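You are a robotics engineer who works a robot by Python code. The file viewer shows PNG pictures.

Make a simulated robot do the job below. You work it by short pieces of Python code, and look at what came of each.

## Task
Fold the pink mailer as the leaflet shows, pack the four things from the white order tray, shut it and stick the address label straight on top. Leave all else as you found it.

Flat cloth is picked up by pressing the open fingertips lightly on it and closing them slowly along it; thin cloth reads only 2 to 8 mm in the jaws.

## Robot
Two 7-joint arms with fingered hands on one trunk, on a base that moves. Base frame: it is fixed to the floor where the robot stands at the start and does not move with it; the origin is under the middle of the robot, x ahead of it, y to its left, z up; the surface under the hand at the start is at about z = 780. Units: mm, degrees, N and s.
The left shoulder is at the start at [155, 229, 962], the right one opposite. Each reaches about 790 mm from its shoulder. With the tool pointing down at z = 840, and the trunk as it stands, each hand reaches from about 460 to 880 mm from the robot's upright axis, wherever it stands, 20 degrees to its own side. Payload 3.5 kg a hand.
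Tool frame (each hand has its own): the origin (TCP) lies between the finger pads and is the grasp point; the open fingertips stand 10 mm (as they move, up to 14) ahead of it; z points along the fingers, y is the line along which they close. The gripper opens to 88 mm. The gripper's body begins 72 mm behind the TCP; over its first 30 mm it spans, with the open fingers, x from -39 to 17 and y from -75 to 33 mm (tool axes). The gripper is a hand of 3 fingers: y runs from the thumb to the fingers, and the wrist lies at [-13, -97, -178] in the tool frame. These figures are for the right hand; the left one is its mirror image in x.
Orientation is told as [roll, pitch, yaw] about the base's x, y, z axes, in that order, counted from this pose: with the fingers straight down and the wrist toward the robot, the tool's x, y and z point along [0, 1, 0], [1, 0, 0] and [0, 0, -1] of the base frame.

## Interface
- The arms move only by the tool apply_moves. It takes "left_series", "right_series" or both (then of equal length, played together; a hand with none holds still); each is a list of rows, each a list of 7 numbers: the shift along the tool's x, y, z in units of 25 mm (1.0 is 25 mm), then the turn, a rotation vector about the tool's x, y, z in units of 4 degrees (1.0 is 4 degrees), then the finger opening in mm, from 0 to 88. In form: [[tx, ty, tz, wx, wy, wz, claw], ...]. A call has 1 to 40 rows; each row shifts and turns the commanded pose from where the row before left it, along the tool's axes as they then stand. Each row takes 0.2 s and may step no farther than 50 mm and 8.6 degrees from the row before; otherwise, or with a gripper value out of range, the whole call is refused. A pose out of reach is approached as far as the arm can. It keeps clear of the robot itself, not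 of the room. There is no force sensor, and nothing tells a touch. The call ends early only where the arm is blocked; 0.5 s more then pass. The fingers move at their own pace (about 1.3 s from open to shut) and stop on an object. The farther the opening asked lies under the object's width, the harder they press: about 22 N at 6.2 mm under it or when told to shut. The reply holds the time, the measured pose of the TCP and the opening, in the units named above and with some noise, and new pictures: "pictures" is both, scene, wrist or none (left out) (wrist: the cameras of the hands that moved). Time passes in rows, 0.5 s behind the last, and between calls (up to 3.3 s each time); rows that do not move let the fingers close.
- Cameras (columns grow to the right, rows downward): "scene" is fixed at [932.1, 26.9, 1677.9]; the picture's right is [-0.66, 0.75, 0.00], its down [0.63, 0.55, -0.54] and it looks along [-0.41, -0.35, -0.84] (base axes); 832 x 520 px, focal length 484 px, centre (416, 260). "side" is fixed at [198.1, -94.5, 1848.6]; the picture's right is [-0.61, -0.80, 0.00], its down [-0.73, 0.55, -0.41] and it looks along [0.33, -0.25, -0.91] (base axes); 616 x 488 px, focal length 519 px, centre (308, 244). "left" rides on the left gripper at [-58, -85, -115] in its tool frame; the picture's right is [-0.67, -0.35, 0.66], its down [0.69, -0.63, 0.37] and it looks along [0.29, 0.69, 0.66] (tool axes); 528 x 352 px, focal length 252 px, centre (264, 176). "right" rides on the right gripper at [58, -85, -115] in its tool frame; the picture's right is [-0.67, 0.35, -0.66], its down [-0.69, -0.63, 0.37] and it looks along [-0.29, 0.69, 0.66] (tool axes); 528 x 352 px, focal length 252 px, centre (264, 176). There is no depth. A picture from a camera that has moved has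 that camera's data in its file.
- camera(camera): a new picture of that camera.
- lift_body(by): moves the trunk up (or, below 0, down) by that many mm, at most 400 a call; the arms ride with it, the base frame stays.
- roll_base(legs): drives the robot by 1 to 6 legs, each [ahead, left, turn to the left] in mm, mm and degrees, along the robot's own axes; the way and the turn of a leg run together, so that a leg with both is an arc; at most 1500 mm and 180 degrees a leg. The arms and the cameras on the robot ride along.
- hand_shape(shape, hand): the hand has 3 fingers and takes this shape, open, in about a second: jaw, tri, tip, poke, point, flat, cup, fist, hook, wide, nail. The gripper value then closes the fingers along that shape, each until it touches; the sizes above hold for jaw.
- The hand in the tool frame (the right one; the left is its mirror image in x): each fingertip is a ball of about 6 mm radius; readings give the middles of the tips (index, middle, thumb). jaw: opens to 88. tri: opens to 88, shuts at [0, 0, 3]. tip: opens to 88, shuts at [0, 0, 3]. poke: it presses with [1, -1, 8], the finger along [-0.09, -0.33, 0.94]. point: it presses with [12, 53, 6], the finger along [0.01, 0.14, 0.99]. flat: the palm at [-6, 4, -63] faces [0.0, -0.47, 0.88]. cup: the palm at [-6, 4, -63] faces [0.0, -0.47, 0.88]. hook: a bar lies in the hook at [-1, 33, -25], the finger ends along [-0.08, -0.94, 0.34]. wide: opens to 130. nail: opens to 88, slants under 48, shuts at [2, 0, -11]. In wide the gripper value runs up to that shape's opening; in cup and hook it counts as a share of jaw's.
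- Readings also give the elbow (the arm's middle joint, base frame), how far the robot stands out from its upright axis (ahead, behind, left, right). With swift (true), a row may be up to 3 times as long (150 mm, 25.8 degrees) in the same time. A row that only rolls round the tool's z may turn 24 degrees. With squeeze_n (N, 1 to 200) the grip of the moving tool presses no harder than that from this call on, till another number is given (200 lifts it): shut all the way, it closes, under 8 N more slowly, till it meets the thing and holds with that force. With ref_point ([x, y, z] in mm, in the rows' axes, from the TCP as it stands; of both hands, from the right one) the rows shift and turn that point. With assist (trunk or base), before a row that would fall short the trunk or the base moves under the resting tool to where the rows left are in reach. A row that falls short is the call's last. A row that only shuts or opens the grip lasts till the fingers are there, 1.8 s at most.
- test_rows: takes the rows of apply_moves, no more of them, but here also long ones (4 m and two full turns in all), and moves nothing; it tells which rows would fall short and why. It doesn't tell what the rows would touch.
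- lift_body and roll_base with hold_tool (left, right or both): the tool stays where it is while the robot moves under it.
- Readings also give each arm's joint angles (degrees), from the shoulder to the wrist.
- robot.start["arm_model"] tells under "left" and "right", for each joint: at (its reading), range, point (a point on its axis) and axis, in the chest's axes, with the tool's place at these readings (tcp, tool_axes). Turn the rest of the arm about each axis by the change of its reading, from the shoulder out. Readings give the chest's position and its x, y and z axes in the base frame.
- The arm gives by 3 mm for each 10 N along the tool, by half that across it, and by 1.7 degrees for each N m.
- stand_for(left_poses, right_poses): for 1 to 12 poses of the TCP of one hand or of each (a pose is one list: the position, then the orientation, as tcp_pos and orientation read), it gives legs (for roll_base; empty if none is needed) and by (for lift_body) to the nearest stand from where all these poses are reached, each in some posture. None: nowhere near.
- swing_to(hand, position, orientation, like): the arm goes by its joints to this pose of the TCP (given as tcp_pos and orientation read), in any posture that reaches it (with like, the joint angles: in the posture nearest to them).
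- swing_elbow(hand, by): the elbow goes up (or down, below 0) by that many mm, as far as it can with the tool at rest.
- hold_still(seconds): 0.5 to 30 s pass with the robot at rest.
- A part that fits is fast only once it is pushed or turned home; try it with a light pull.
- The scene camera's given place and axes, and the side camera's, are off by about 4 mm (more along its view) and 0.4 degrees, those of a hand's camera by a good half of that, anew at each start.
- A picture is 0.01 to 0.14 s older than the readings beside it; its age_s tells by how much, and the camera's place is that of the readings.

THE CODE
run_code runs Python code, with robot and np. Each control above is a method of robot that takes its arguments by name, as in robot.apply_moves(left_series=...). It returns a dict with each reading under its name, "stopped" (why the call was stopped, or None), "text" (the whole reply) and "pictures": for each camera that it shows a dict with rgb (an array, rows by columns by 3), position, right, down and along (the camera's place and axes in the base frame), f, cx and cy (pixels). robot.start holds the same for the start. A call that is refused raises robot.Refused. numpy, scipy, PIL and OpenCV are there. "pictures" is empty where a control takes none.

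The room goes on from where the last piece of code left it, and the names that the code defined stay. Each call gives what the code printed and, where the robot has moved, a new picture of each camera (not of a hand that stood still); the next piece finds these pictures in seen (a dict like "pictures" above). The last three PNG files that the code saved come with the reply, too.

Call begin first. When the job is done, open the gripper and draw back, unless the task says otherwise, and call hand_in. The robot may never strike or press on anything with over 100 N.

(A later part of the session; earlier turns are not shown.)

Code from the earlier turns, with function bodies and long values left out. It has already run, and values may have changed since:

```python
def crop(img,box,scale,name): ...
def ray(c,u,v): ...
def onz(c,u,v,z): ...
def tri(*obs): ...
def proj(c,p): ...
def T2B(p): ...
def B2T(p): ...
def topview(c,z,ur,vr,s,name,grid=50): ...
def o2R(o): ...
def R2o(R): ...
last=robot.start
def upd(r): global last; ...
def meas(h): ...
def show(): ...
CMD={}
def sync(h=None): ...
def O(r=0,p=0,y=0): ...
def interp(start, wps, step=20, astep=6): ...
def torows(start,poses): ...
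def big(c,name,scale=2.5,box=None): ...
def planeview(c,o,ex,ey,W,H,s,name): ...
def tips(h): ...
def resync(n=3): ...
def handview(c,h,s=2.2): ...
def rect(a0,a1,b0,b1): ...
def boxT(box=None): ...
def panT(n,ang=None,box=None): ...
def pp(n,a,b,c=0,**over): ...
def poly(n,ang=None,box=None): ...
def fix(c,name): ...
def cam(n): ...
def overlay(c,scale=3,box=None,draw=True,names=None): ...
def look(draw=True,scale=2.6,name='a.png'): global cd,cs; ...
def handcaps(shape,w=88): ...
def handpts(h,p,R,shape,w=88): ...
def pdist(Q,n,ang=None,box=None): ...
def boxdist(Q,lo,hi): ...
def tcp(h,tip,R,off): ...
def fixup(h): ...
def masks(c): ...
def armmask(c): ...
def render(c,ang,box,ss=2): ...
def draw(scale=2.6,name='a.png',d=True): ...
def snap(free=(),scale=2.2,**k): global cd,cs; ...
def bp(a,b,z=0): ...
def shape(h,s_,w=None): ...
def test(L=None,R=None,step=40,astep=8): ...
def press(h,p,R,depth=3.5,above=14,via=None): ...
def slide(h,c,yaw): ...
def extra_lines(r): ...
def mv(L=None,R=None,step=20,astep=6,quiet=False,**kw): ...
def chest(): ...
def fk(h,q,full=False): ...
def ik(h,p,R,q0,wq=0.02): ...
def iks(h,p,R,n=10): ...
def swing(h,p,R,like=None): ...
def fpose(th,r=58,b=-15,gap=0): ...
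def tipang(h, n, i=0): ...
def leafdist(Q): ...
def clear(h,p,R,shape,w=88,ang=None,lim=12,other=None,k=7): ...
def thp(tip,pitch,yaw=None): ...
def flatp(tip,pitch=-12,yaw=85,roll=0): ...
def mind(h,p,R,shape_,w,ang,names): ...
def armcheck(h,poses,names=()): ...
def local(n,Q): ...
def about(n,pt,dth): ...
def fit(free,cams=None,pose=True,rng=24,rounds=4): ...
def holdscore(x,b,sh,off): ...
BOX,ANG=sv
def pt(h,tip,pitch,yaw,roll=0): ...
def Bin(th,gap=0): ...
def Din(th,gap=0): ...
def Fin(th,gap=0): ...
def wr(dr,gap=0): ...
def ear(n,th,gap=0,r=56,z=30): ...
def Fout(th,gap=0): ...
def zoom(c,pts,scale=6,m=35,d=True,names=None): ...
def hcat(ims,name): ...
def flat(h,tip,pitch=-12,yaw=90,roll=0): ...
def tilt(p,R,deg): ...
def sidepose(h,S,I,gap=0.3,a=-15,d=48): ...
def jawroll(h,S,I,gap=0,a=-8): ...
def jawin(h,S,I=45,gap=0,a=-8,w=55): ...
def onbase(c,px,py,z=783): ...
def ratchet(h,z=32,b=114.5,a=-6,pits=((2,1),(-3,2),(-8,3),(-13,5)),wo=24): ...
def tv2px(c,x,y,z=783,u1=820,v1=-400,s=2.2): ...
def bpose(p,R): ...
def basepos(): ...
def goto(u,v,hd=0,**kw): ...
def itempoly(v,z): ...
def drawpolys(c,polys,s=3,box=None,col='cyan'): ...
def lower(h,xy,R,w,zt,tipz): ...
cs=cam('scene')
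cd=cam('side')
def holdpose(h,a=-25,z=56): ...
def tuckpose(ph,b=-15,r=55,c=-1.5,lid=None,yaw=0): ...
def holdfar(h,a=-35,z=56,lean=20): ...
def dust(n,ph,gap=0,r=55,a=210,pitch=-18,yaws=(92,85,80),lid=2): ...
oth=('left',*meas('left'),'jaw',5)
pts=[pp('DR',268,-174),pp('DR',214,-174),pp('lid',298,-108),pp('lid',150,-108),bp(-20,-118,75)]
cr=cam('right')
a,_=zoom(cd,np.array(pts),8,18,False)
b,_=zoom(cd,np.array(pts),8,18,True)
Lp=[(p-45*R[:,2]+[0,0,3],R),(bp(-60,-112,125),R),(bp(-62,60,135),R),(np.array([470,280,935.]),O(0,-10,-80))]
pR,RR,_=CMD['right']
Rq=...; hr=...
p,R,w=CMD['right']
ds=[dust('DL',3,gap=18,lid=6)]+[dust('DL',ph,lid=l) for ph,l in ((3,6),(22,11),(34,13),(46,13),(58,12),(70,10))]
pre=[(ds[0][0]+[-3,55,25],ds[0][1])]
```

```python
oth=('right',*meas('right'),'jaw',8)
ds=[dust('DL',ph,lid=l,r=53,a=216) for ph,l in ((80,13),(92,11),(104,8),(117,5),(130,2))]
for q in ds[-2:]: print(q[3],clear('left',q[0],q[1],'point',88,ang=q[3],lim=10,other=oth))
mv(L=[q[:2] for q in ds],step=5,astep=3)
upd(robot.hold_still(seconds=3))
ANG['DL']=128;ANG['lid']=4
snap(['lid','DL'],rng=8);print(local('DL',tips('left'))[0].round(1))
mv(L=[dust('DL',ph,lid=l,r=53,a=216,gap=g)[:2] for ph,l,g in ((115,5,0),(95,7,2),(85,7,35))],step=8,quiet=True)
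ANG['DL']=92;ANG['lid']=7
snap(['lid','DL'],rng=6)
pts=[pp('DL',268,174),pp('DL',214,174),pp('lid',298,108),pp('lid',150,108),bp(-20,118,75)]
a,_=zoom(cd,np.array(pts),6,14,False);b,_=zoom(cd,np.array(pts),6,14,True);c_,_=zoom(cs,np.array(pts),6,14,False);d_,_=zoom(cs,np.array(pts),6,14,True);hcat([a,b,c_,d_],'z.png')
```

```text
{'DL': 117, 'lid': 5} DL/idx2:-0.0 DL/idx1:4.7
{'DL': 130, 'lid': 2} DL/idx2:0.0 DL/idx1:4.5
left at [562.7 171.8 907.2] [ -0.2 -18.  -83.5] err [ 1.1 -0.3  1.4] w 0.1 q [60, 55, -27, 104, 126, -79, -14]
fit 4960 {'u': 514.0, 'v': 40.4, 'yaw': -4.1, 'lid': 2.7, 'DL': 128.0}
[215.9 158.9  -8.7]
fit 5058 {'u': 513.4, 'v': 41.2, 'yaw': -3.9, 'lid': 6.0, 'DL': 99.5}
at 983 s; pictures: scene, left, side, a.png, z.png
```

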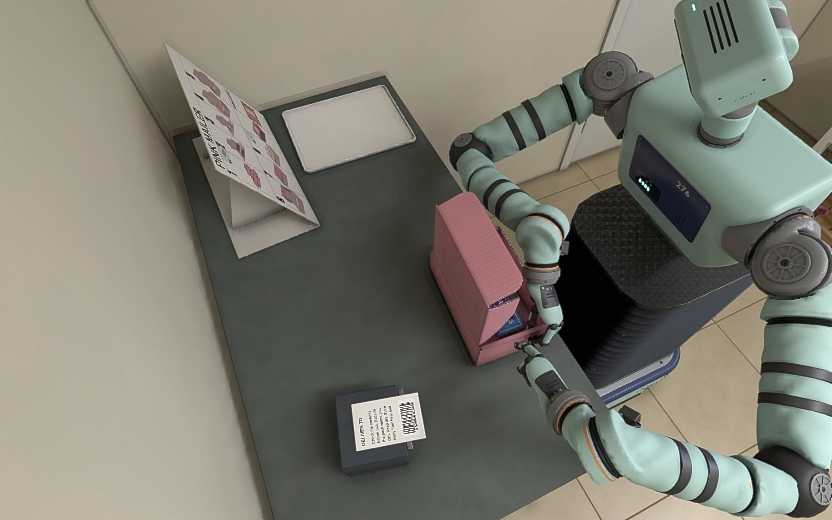

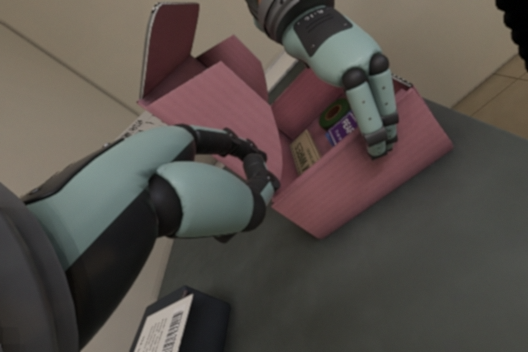

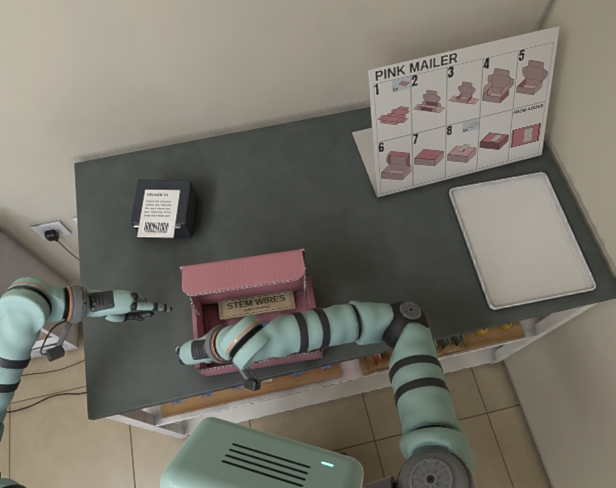

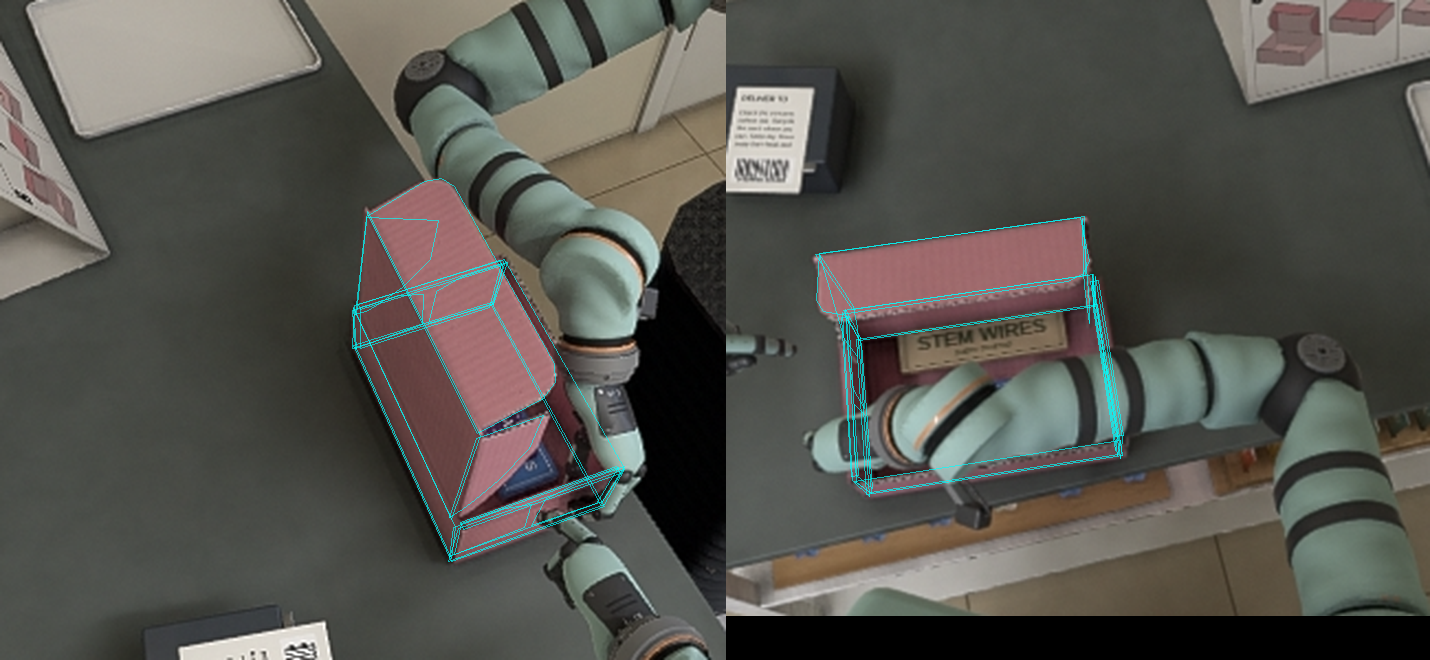

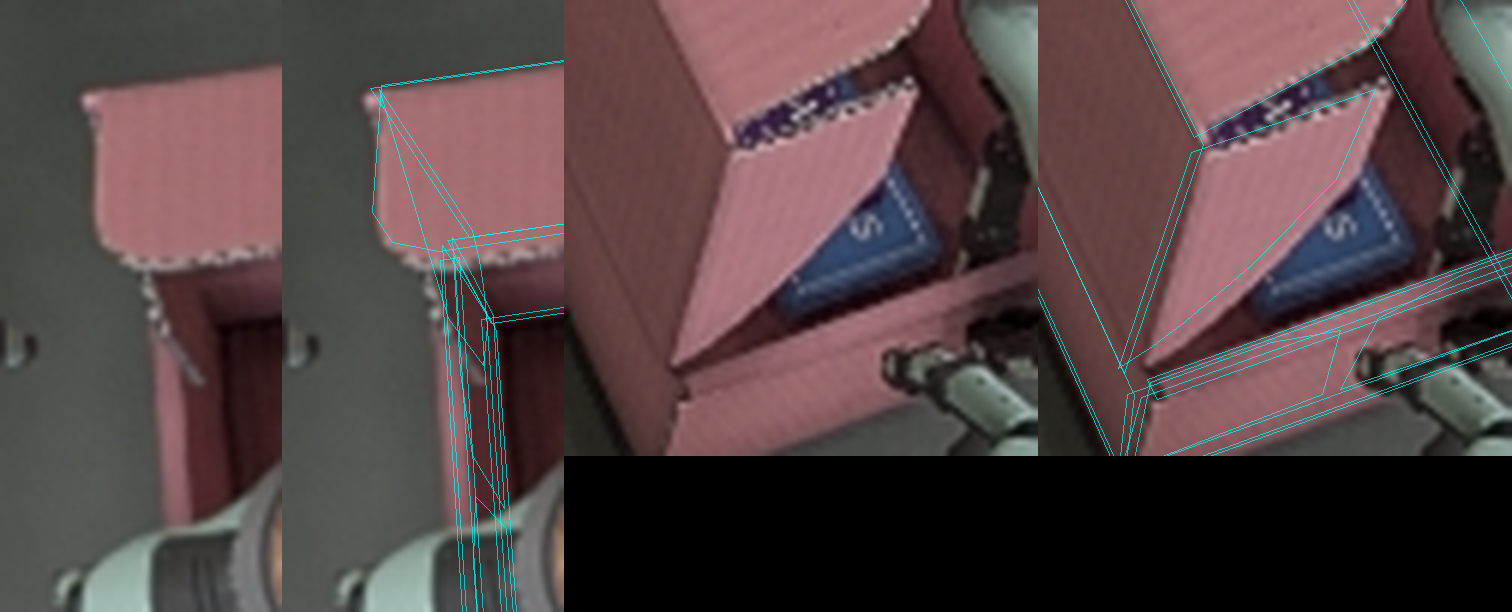

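```python
wallL=tips('right');wallL=(wallL[:2].mean(0)+wallL[2])/2
print('wall centre',wallL.round(1),local('base',wallL[None]).round(1))
mv(R=[(None,None,36)],quiet=True)
p,R,w=CMD['right']
Rq=[(p-45*R[:,2]+[0,0,3],R),(bp(-62,112,125),R),(bp(-68,-60,135),R),(np.array([470,-200,960.]),O(0,-10,70))]
pL,RL,_=CMD['left'];Lp=[(pL+[0,40,10],RL)]
print([clear('right',q[0],q[1],'jaw',36,lim=15) for q in Rq]);armcheck('right',Rq,names=['tuck','DR'])
if test(L=Lp,R=Rq):
    mv(L=Lp,R=Rq,step=20)
    ANG['B']=89.5;ANG['lid']=2.5;ANG['tuck']=66
    snap(['lid','DL','F'],rng=4)
    print(local('base',wallL[None]).round(1))
    pts=[pp('F',-149,-115),pp('F',-149,115),pp('tuck',369,100),pp('lid',298,108),pp('lid',298,-108),bp(-75,118),bp(-75,-118),bp(75,118)]
    a,_=zoom(cs,np.array(pts),4.5,12,True);b,_=zoom(cd,np.array(pts),4.5,12,True);hcat([a,b],'z.png')
```

```text
wall centre [488.1 160.9 835.1] [[-33.4 117.7  52.1]]
['', '', '', '']
right keep worst (39, 'tuck', 0) elbow z [961, 982, 988, 967]
right mid worst (37, 'tuck', 0) elbow z [981, 1017, 1045, 1011]
13 rows: ['every row is in reach']
left at [564.5 285.2 911.9] [  0.1 -17.9 -86.8] err [ 2.5 -0.4  0.3] w 80.8 q [53, 66, -19, 95, 146, -92, -28]
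right at [ 470.4 -199.6  960.7] [ 0.  -9.9 70.1] err [0.4 0.4 0.7] w 36.9 q [23, 92, 7, 121, 145, -73, -16]
fit 6768 {'u': 513.4, 'v': 41.2, 'yaw': -3.9, 'lid': 0.8, 'DL': 100.2, 'F': 86.3}
[[-33.4 117.7  52.1]]
at 990 s; pictures: scene, right, left, side, a.png, z.png
```

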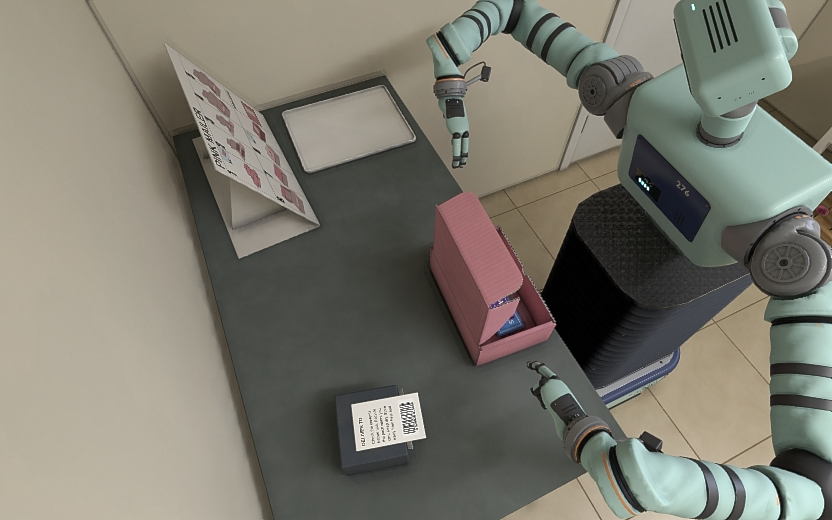

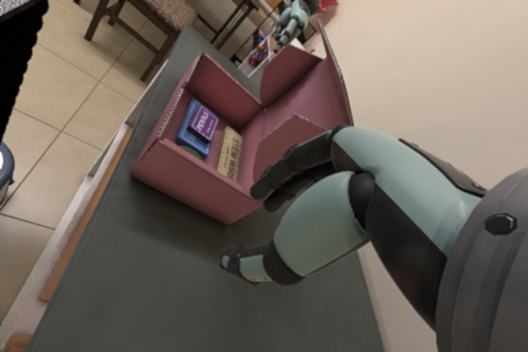

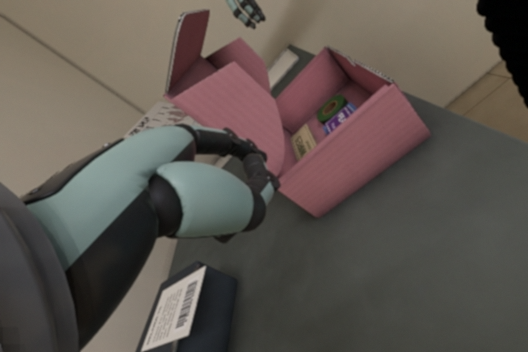

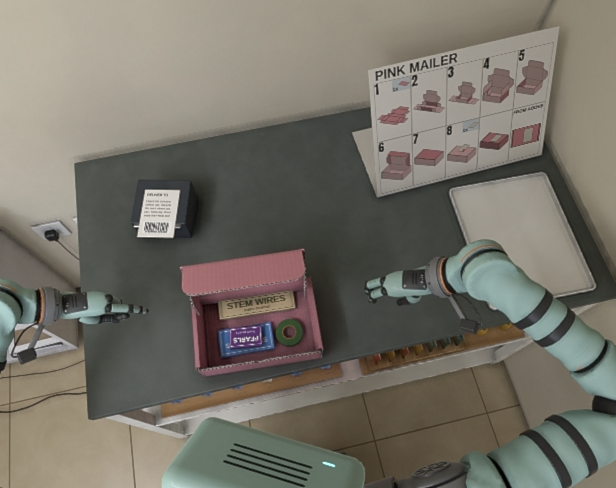

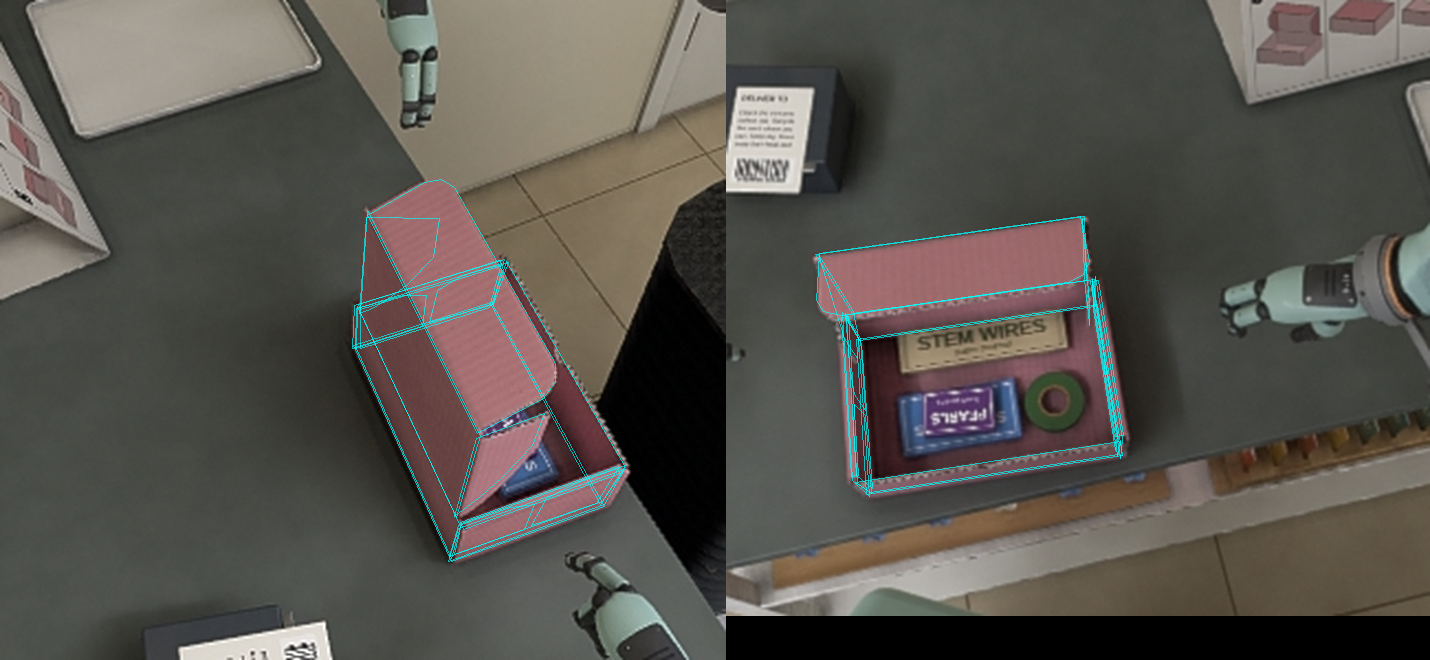

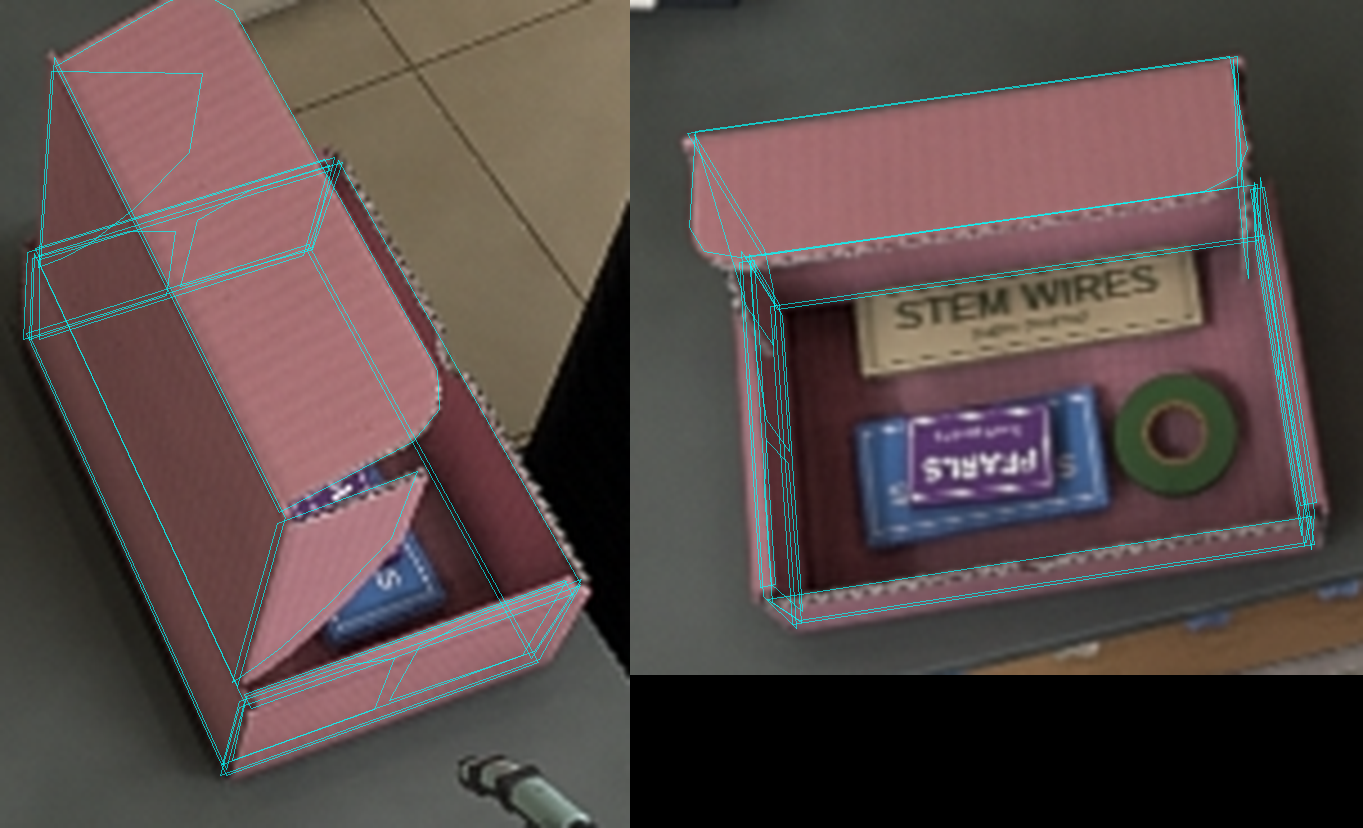

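```python
ANG['DL']=99
st=pt('left',bp(-8,118,84.3),-25,-90)
for l in (1,30,50,65,78,88): print(l,clear('left',*st,'point',88,ang={'lid':l,'tuck':66 if l<70 else 95},lim=8))
def lidpush(l,gap=0,b=25,a=276,yaw=65):
    ang={'lid':l};R_=O(0,-8,yaw+BOX['yaw'])
    for g in np.arange(30,4,-0.5):
        p=pp('lid',a,b,-g,**ang)-3*R_[:,2]
        if mind('right',p,R_,'jaw',0,ang,['lid','tuck'])<0.3+gap: break
    return p,R_,0,ang
lp=[lidpush(1,14)]+[lidpush(l) for l in (1,10,20,30,40,50,60,70,76)]
oth=('left',*st,'point',88)
for q in lp: print(q[3],q[0].round(),clear('right',q[0],q[1],'jaw',0,ang=q[3],lim=6,other=oth))
pre=[(np.array([560,-150,1075.]),O(0,-8,60),0),(lp[0][0]+[8,-30,70],lp[0][1],0)]
print([clear('right',q[0],q[1],'jaw',20,lim=25) for q in pre])
test(R=pre+[q[:3] for q in lp]);armcheck('right',[q[:2] for q in pre]+lp,names=['DR','tuck','lid'])
test(L=[(st[0]+[0,5,25],st[1]),st]);armcheck('left',[st])
```

```text
1 PL/idx2:3.1 SL/idx2:4.6 IL/idx2:5.6
30 PL/idx2:3.1 SL/idx2:4.6 IL/idx2:5.6
50 PL/idx2:3.1 SL/idx2:4.6 IL/idx2:5.6
65 PL/idx2:3.1 SL/idx2:4.6 IL/idx2:5.6 DL/idx2:6.5
78 PL/idx2:3.1 DL/idx2:3.6 SL/idx2:4.6 IL/idx2:5.6 lid/idx2:5.7
88 PL/idx2:3.1 SL/idx2:4.6 DL/idx2:5.3 lid/idx2:5.5 IL/idx2:5.6
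{'lid': 1} [618.  59. 986.] tuck/thb0:5.2 lid/thb0:5.9
{'lid': 1} [609.  59. 986.] lid/thb1:-0.0 tuck/thb1:0.1 tuck/thb0:1.3 lid/thb0:3.4 lid/thb2:4.7
{'lid': 10} [585.  61. 986.] lid/thb1:0.2 tuck/thb1:1.0 lid/thb2:2.8 tuck/thb0:4.2 lid/thb0:5.9
{'lid': 20} [559.  63. 982.] lid/thb1:0.0 tuck/thb1:0.6 lid/thb2:0.7 lid/idx2:2.1 tuck/thb2:4.6 lid/idx1:5.5
{'lid': 30} [537.  64. 974.] lid/thb2:-0.0 lid/idx2:1.5 lid/thb1:2.1 tuck/thb1:3.9 tuck/thb2:5.9
{'lid': 40} [518.  66. 963.] lid/thb2:-0.2 lid/idx2:1.3 lid/thb1:4.2
{'lid': 50} [501.  67. 949.] lid/thb2:0.2 lid/idx2:1.8
{'lid': 60} [487.  68. 931.] lid/thb2:0.2 lid/idx2:1.7
{'lid': 70} [476.  68. 912.] lid/thb2:0.1 lid/idx2:1.6 lid/mid2:5.6
{'lid': 76} [471.  69. 899.] lid/thb2:-0.1 lid/idx2:1.3 lid/mid2:4.0
['', '']
20 rows: ['every row is in reach']
right keep worst (50, 'tuck', 3) elbow z [1073, 1068, 1024, 1024, 1024, 1023, 1019, 1013, 1004, 992, 978, 968]
right mid worst (53, 'tuck', 2) elbow z [1078, 1074, 1034, 1037, 1044, 1049, 1053, 1053, 1050, 1042, 1029, 1019]
4 rows: ['every row is in reach']
left keep worst (96, 'table', 0) elbow z [901]
left mid worst (93, 'table', 0) elbow z [898]
at 990 s; pictures: scene, side
```

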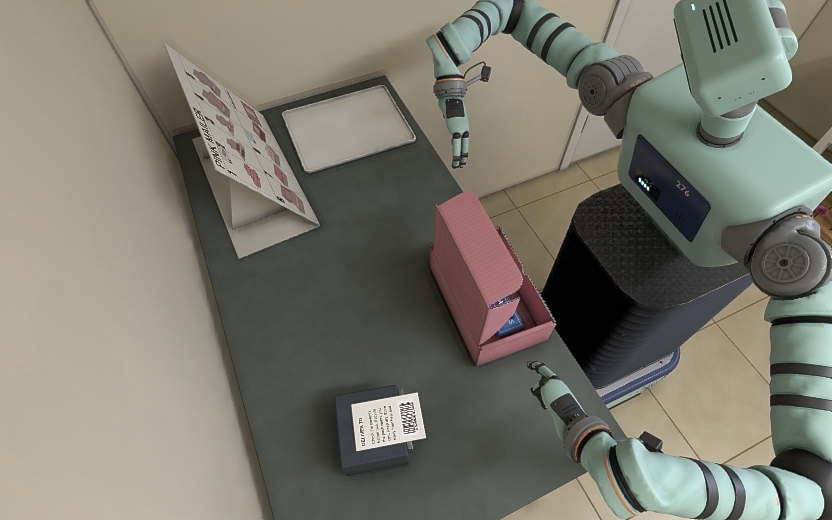

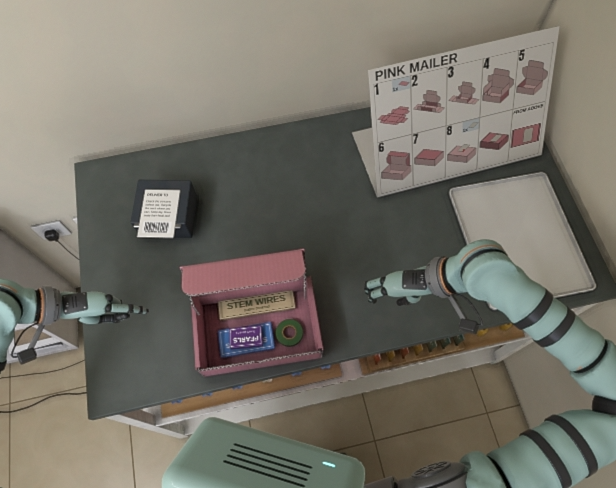

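```python
mv(L=[(st[0]+[0,25,30],st[1]),(st[0]+[0,0,10],st[1])],step=15,quiet=True);fixup('left')
mv(L=[(st[0]+[0,0,-4],st[1])],step=4)
print(local('base',tips('left'))[0].round(1))
lp=[lidpush(1,14,yaw=78)]+[lidpush(l,yaw=78) for l in (1,10,20,30,40)]
pre=[(np.array([560,-150,1075.]),O(0,-8,65),0),(lp[0][0]+[10,-30,70],lp[0][1],0)]
if test(R=pre+[q[:3] for q in lp]):
    mv(R=pre,step=25,quiet=True,squeeze_n=10);fixup('right')
    mv(R=[lp[0][:3]],step=15,quiet=True)
    mv(R=[q[:3] for q in lp[1:]],step=8)
    ANG['lid']=40
    snap(['lid'],rng=6)
    print(local('base',tips('left'))[0].round(1))
    pts=[pp('F',-149,-115),pp('F',-149,115),pp('tuck',369,100),pp('lid',298,108),pp('lid',298,-108),bp(-75,118),bp(-75,-118),bp(75,118)]
    a,_=zoom(cs,np.array(pts),4.5,12,False);b,_=zoom(cd,np.array(pts),4.5,12,False);hcat([a,b],'z.png')
```

```text
left at [529.2 209.6 840.4] [  0.2 -25.1 -94. ] err [0.2 1.7 1.3] w 80.8 q [45, 54, -21, 100, 139, -85, -37]
[ -7.  120.9  80.6]
16 rows: ['every row is in reach']
right at [515.9  65.9 961.7] [ 0.1 -8.  74. ] err [-2.   0.4 -1. ] w 0.1 q [85, 50, -45, 115, 108, -78, 29]
fit 12815 {'u': 504.6, 'v': 37.4, 'yaw': -3.7, 'lid': 43.0}
[  3.  126.2  78.5]
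at 1001 s; pictures: scene, right, left, side, a.png, z.png
```

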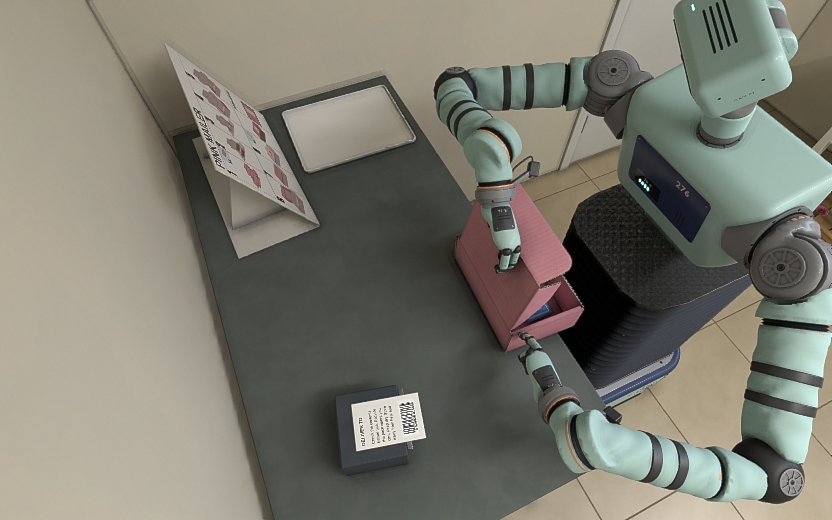

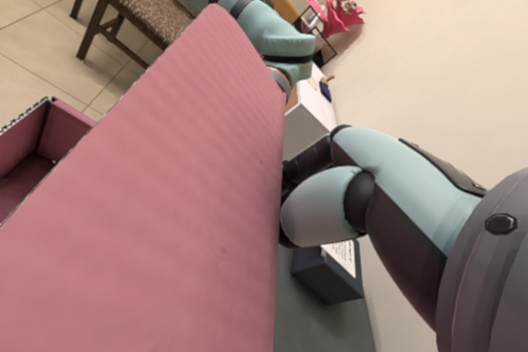

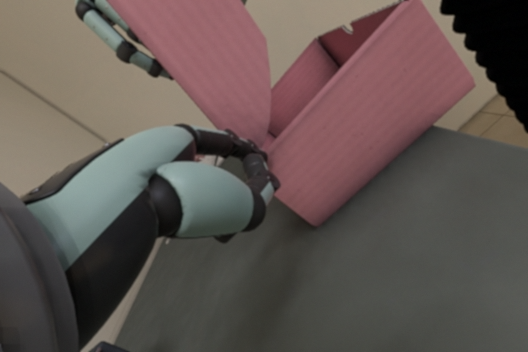

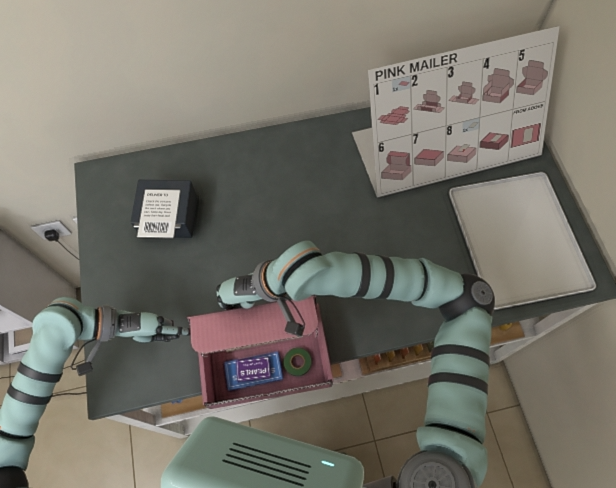

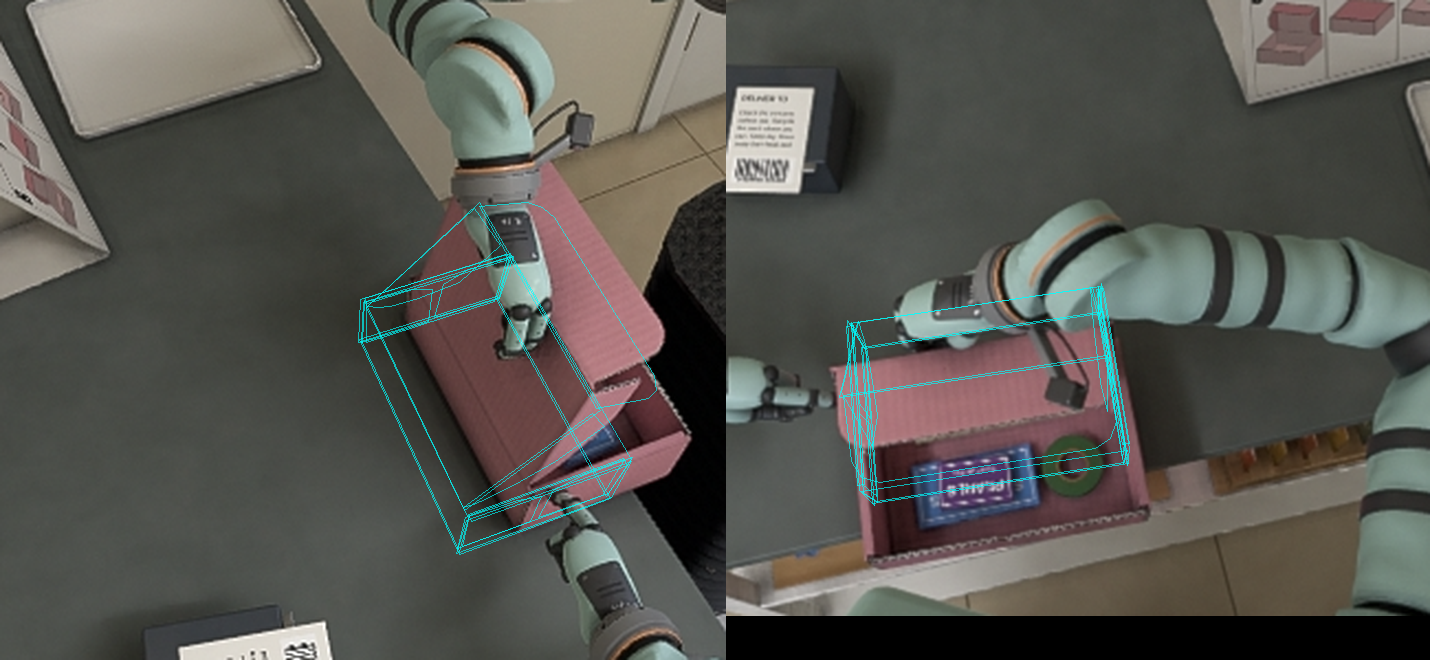

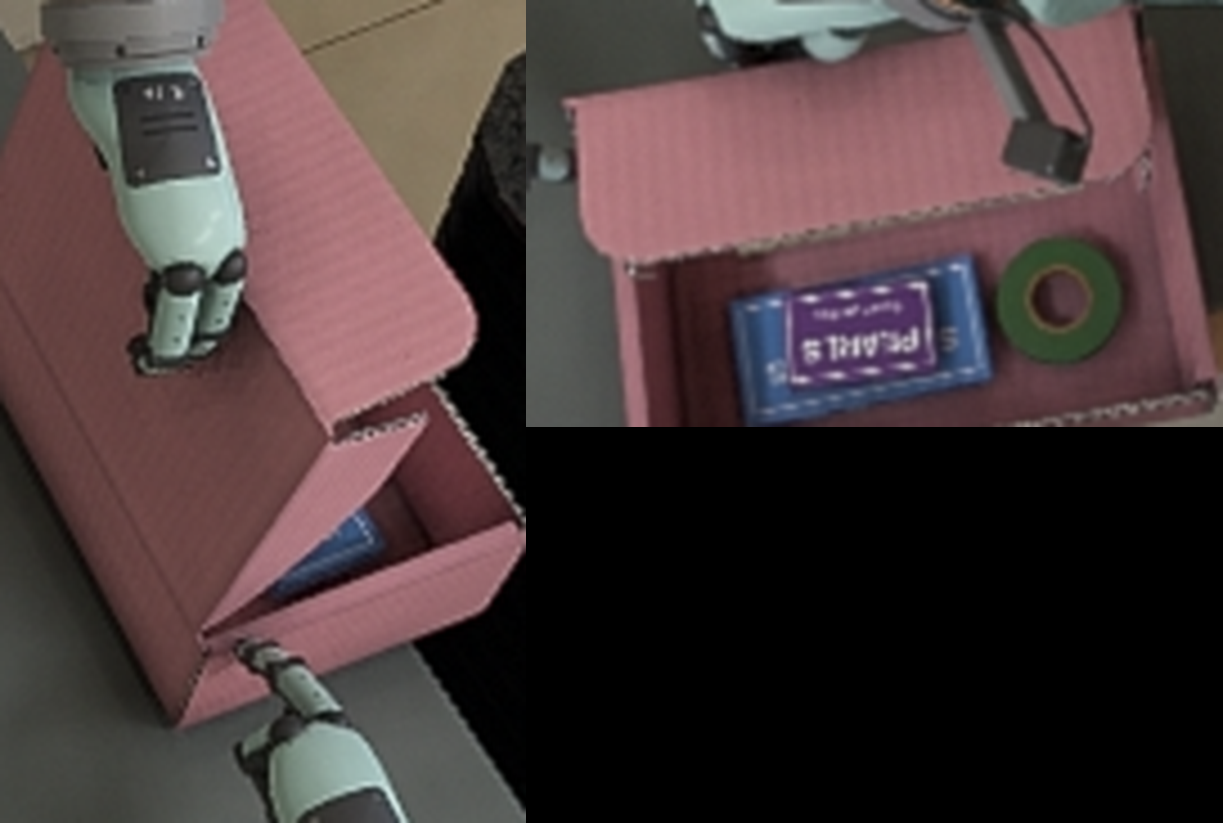

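```python
BOX['c']=np.array([447,35,783.]);BOX['yaw']=-3;ANG['lid']=14
fit(['lid'],rng=16);fit(['lid','tuck','F'],rng=5);draw(2.2)
pts=[pp('F',-149,-115),pp('F',-149,115),pp('tuck',369,100),pp('lid',298,108),pp('lid',298,-108),bp(-75,118),bp(-75,-118),bp(75,118)]
a,_=zoom(cs,np.array(pts),4.5,12,True);b,_=zoom(cd,np.array(pts),4.5,12,True);hcat([a,b],'z.png')
print(local('base',tips('left')).round(1),local('lid',tips('right')).round(1),last['chest position'],last['stands out'])
print(clear('left',*meas('left'),'point',88,lim=15))
```

```text
fit 5331 {'u': 450.2, 'v': 36.9, 'yaw': -2.4, 'lid': 12.0}
fit 5331 {'u': 450.2, 'v': 36.9, 'yaw': -2.4, 'lid': 12.0, 'tuck': 66.0, 'F': 86.3}
[[ 60.4 128.8  78.5]
 [ 81.5 201.1  97.7]
 [ 56.6 161.5  87.1]] [[252.9  39.6  -7.6]
 [251.2  31.5 -20.4]
 [253.1  31.5 -11.3]] [112.5, 16.9, 1054.5] [571.0, 248.0, 527.0, 445.0]
SL/idx2:3.5 PL/idx2:3.6 BeL/idx2:7.3 IL/idx2:8.7 DL/idx2:13.0 B/idx2:14.0 PL/idx1:14.9
at 1001 s; pictures: a.png, z.png
```

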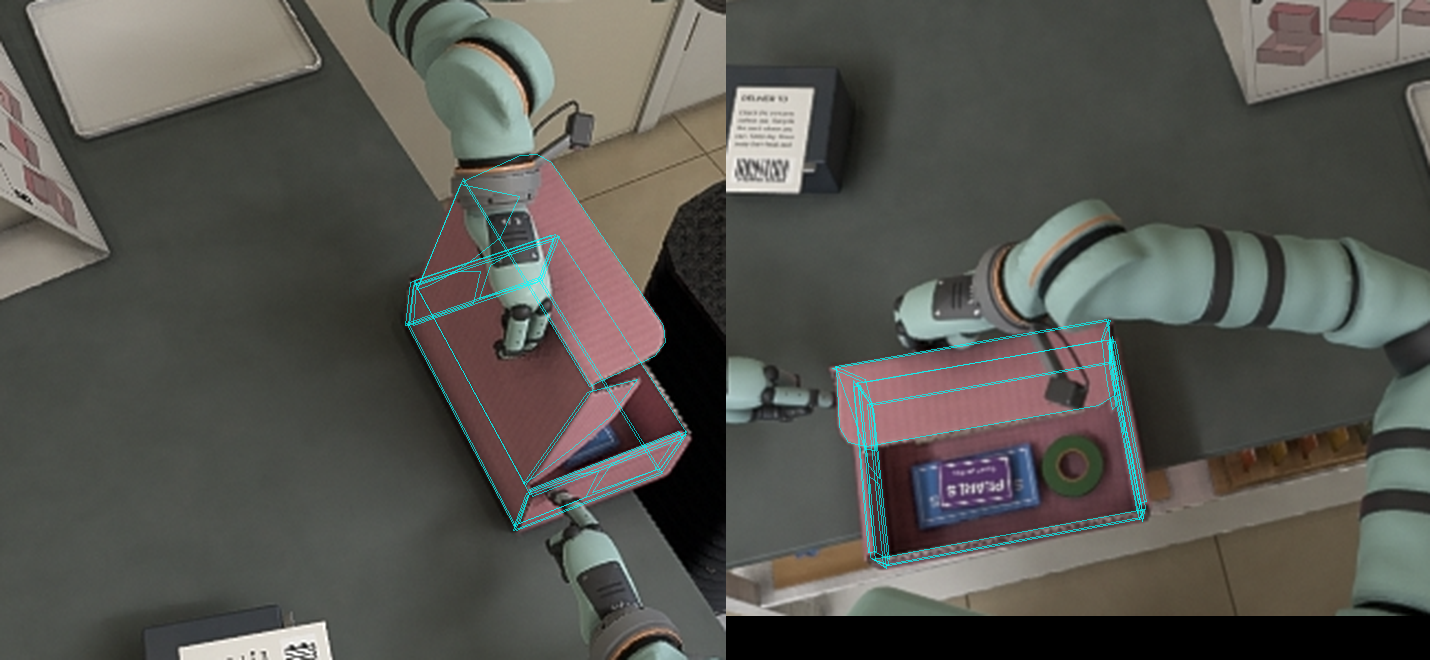

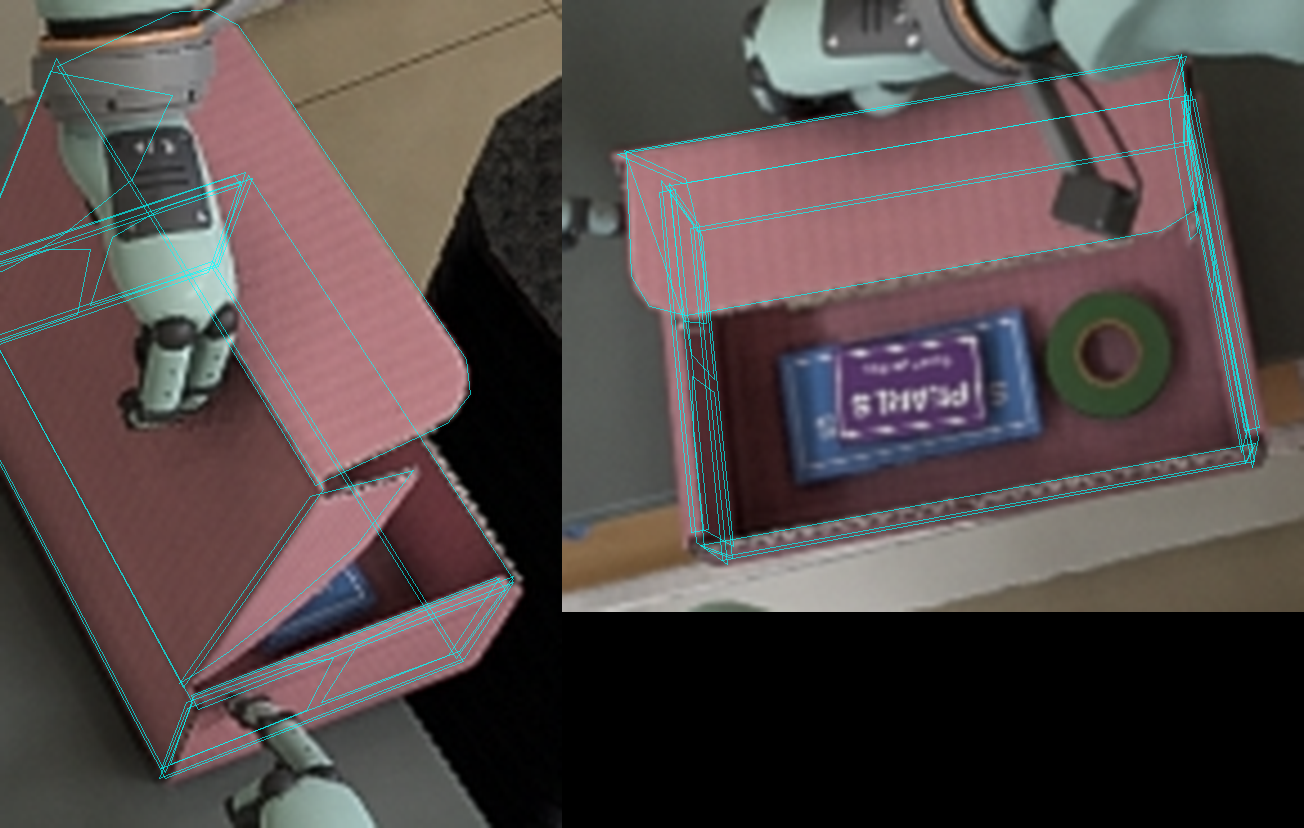

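```python
fixup('right');fixup('left')
p,R,w=CMD['right'];pL,RL,_=CMD['left']
Rq=[(p+[45,0,5],R,0),(p+[60,-60,70],R,0),(np.array([560,-200,1010.]),O(0,-10,75),36)]
Lp=[(pL+[0,25,5],RL),(pL+[10,70,50],RL)]
print([clear('right',q[0],q[1],'jaw',0,ang={'lid':2},lim=10) for q in Rq]);armcheck('right',[q[:2] for q in Rq],names=['DR','tuck','lid'])
if test(L=Lp,R=Rq):
    mv(R=Rq[:1],step=6,quiet=True)
    mv(L=Lp,R=Rq[1:],step=18)
    shape('left','jaw',36)
    ANG['lid']=6
    snap(['lid','tuck'],rng=8)
```

```text
['lid/thb0:10.0', '', '']
right keep worst (61, 'lid', 0) elbow z [1024, 1061, 1040]
right mid worst (62, 'lid', 0) elbow z [1027, 1062, 1040]
11 rows: ['every row is in reach']
left at [539.7 280.7 890.3] [  0.2 -24.9 -94.1] err [-0.4  1.5  0.6] w 0.0 q [46, 63, -16, 95, 154, -95, -37]
right at [ 560.8 -202.6 1011.7] [ -0.2 -10.2  75.1] err [ 0.8 -2.6  1.7] w 35.4 q [64, 80, -21, 97, 149, -94, -12]
fit 6354 {'u': 450.2, 'v': 36.9, 'yaw': -2.4, 'lid': 5.7, 'tuck': 66.7}
at 1011 s; pictures: scene, right, left, side, a.png
```

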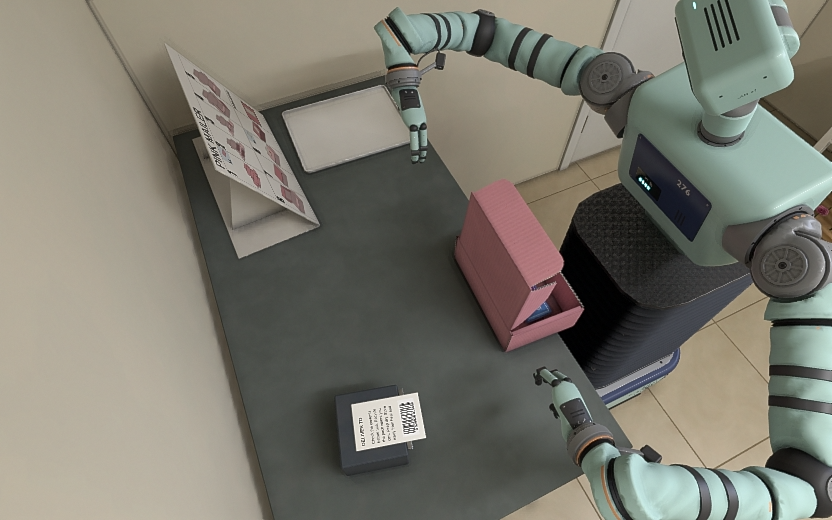

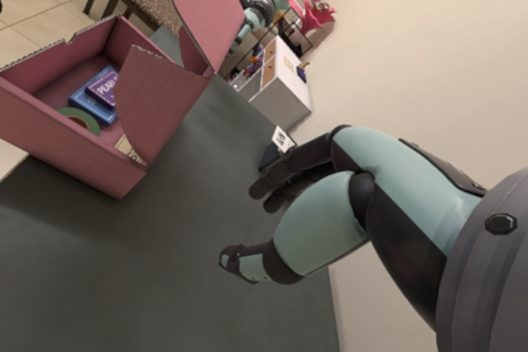

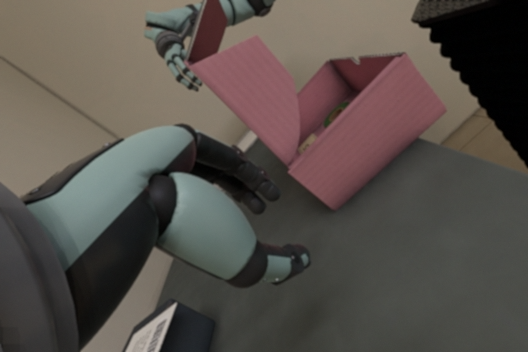

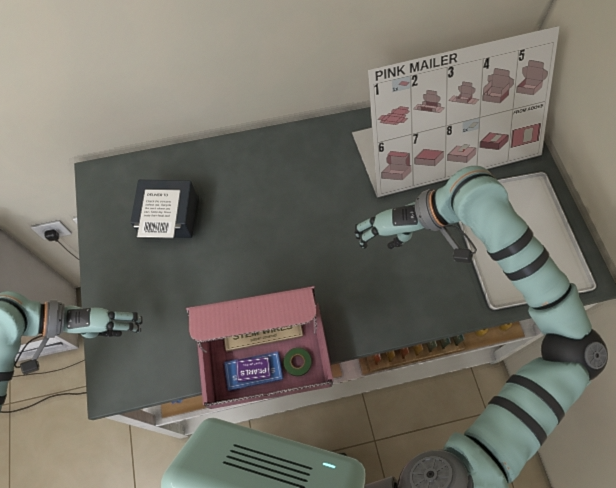

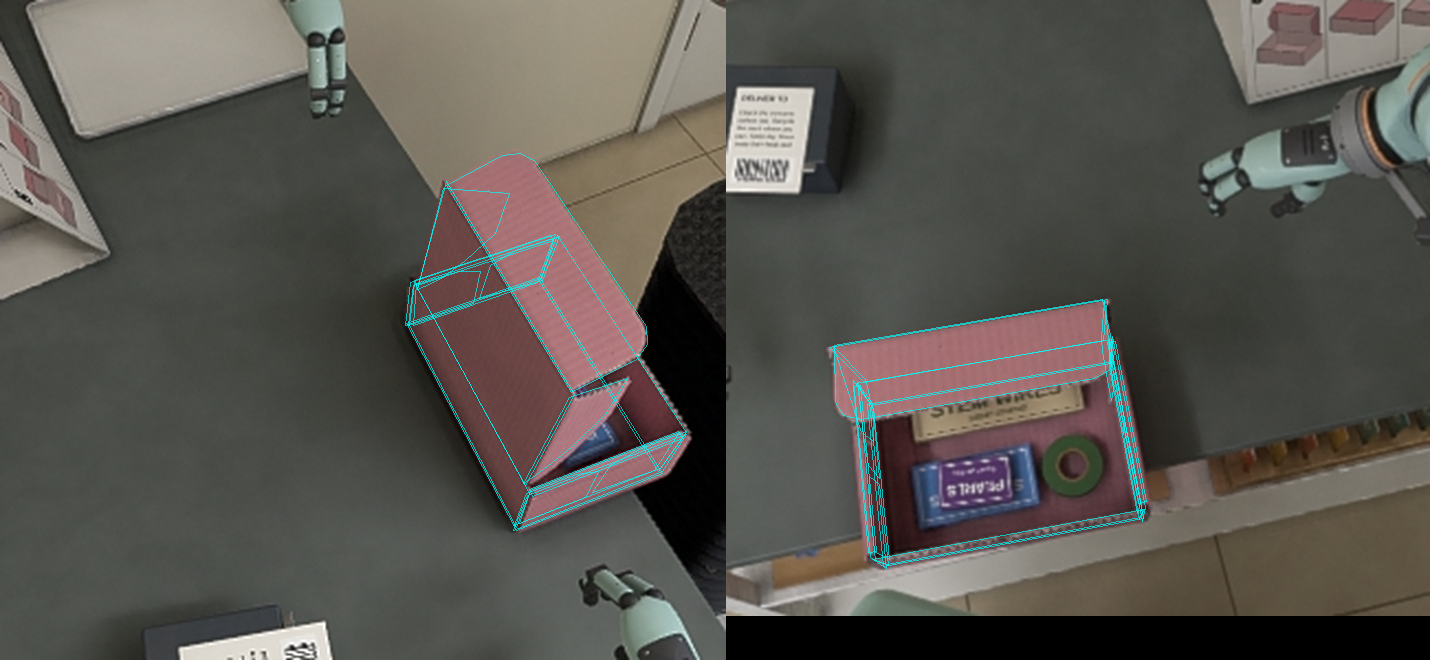

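```python
goto(-30,40)
def holdpose(h,a=-40,z=57,lean=10):
    s_=1 if h=='left' else -1
    return bp(a,s_*116.5,z),O(0,-lean,-s_*90+BOX['yaw'])
H={h:holdpose(h) for h in('left','right')};P={}
for h,q in H.items():
    s_=1 if h=='left' else -1
    P[h]=[(q[0]+[-10,s_*70,75],q[1],40),(q[0]+[0,s_*8,48],q[1],40),(q[0],q[1],40)]
    print([clear(h,x[0],x[1],'jaw',40,lim=16,k=5) for x in P[h]])
    armcheck(h,[x[:2] for x in P[h]]+[(q[0]+[90,0,0],q[1])],names=['tuck'])
test(L=P['left']+[(H['left'][0]+[90,0,0],H['left'][1])],R=P['right']+[(H['right'][0]+[90,0,0],H['right'][1])])
```

```text
base [-32.  41.] -0.3 None []
['', '', 'IL/idx1:10.3 IL/idx2:11.6 PL/idx1:11.6 PL/idx2:13.1 IL/mid1:13.6']
left keep worst (92, 'tuck', 3) elbow z [984, 954, 924, 931]
left mid worst (92, 'tuck', 3) elbow z [991, 969, 945, 941]
['', '', 'IR/idx1:10.3 IR/idx2:11.6 PR/idx1:11.6 PR/idx2:13.1 IR/mid1:13.6']
right keep worst (84, 'tuck', 3) elbow z [995, 961, 931, 932]
right mid worst (84, 'tuck', 3) elbow z [1000, 975, 953, 943]
11 rows: ['every row is in reach']
at 1012 s; pictures: scene, right, left, side
```

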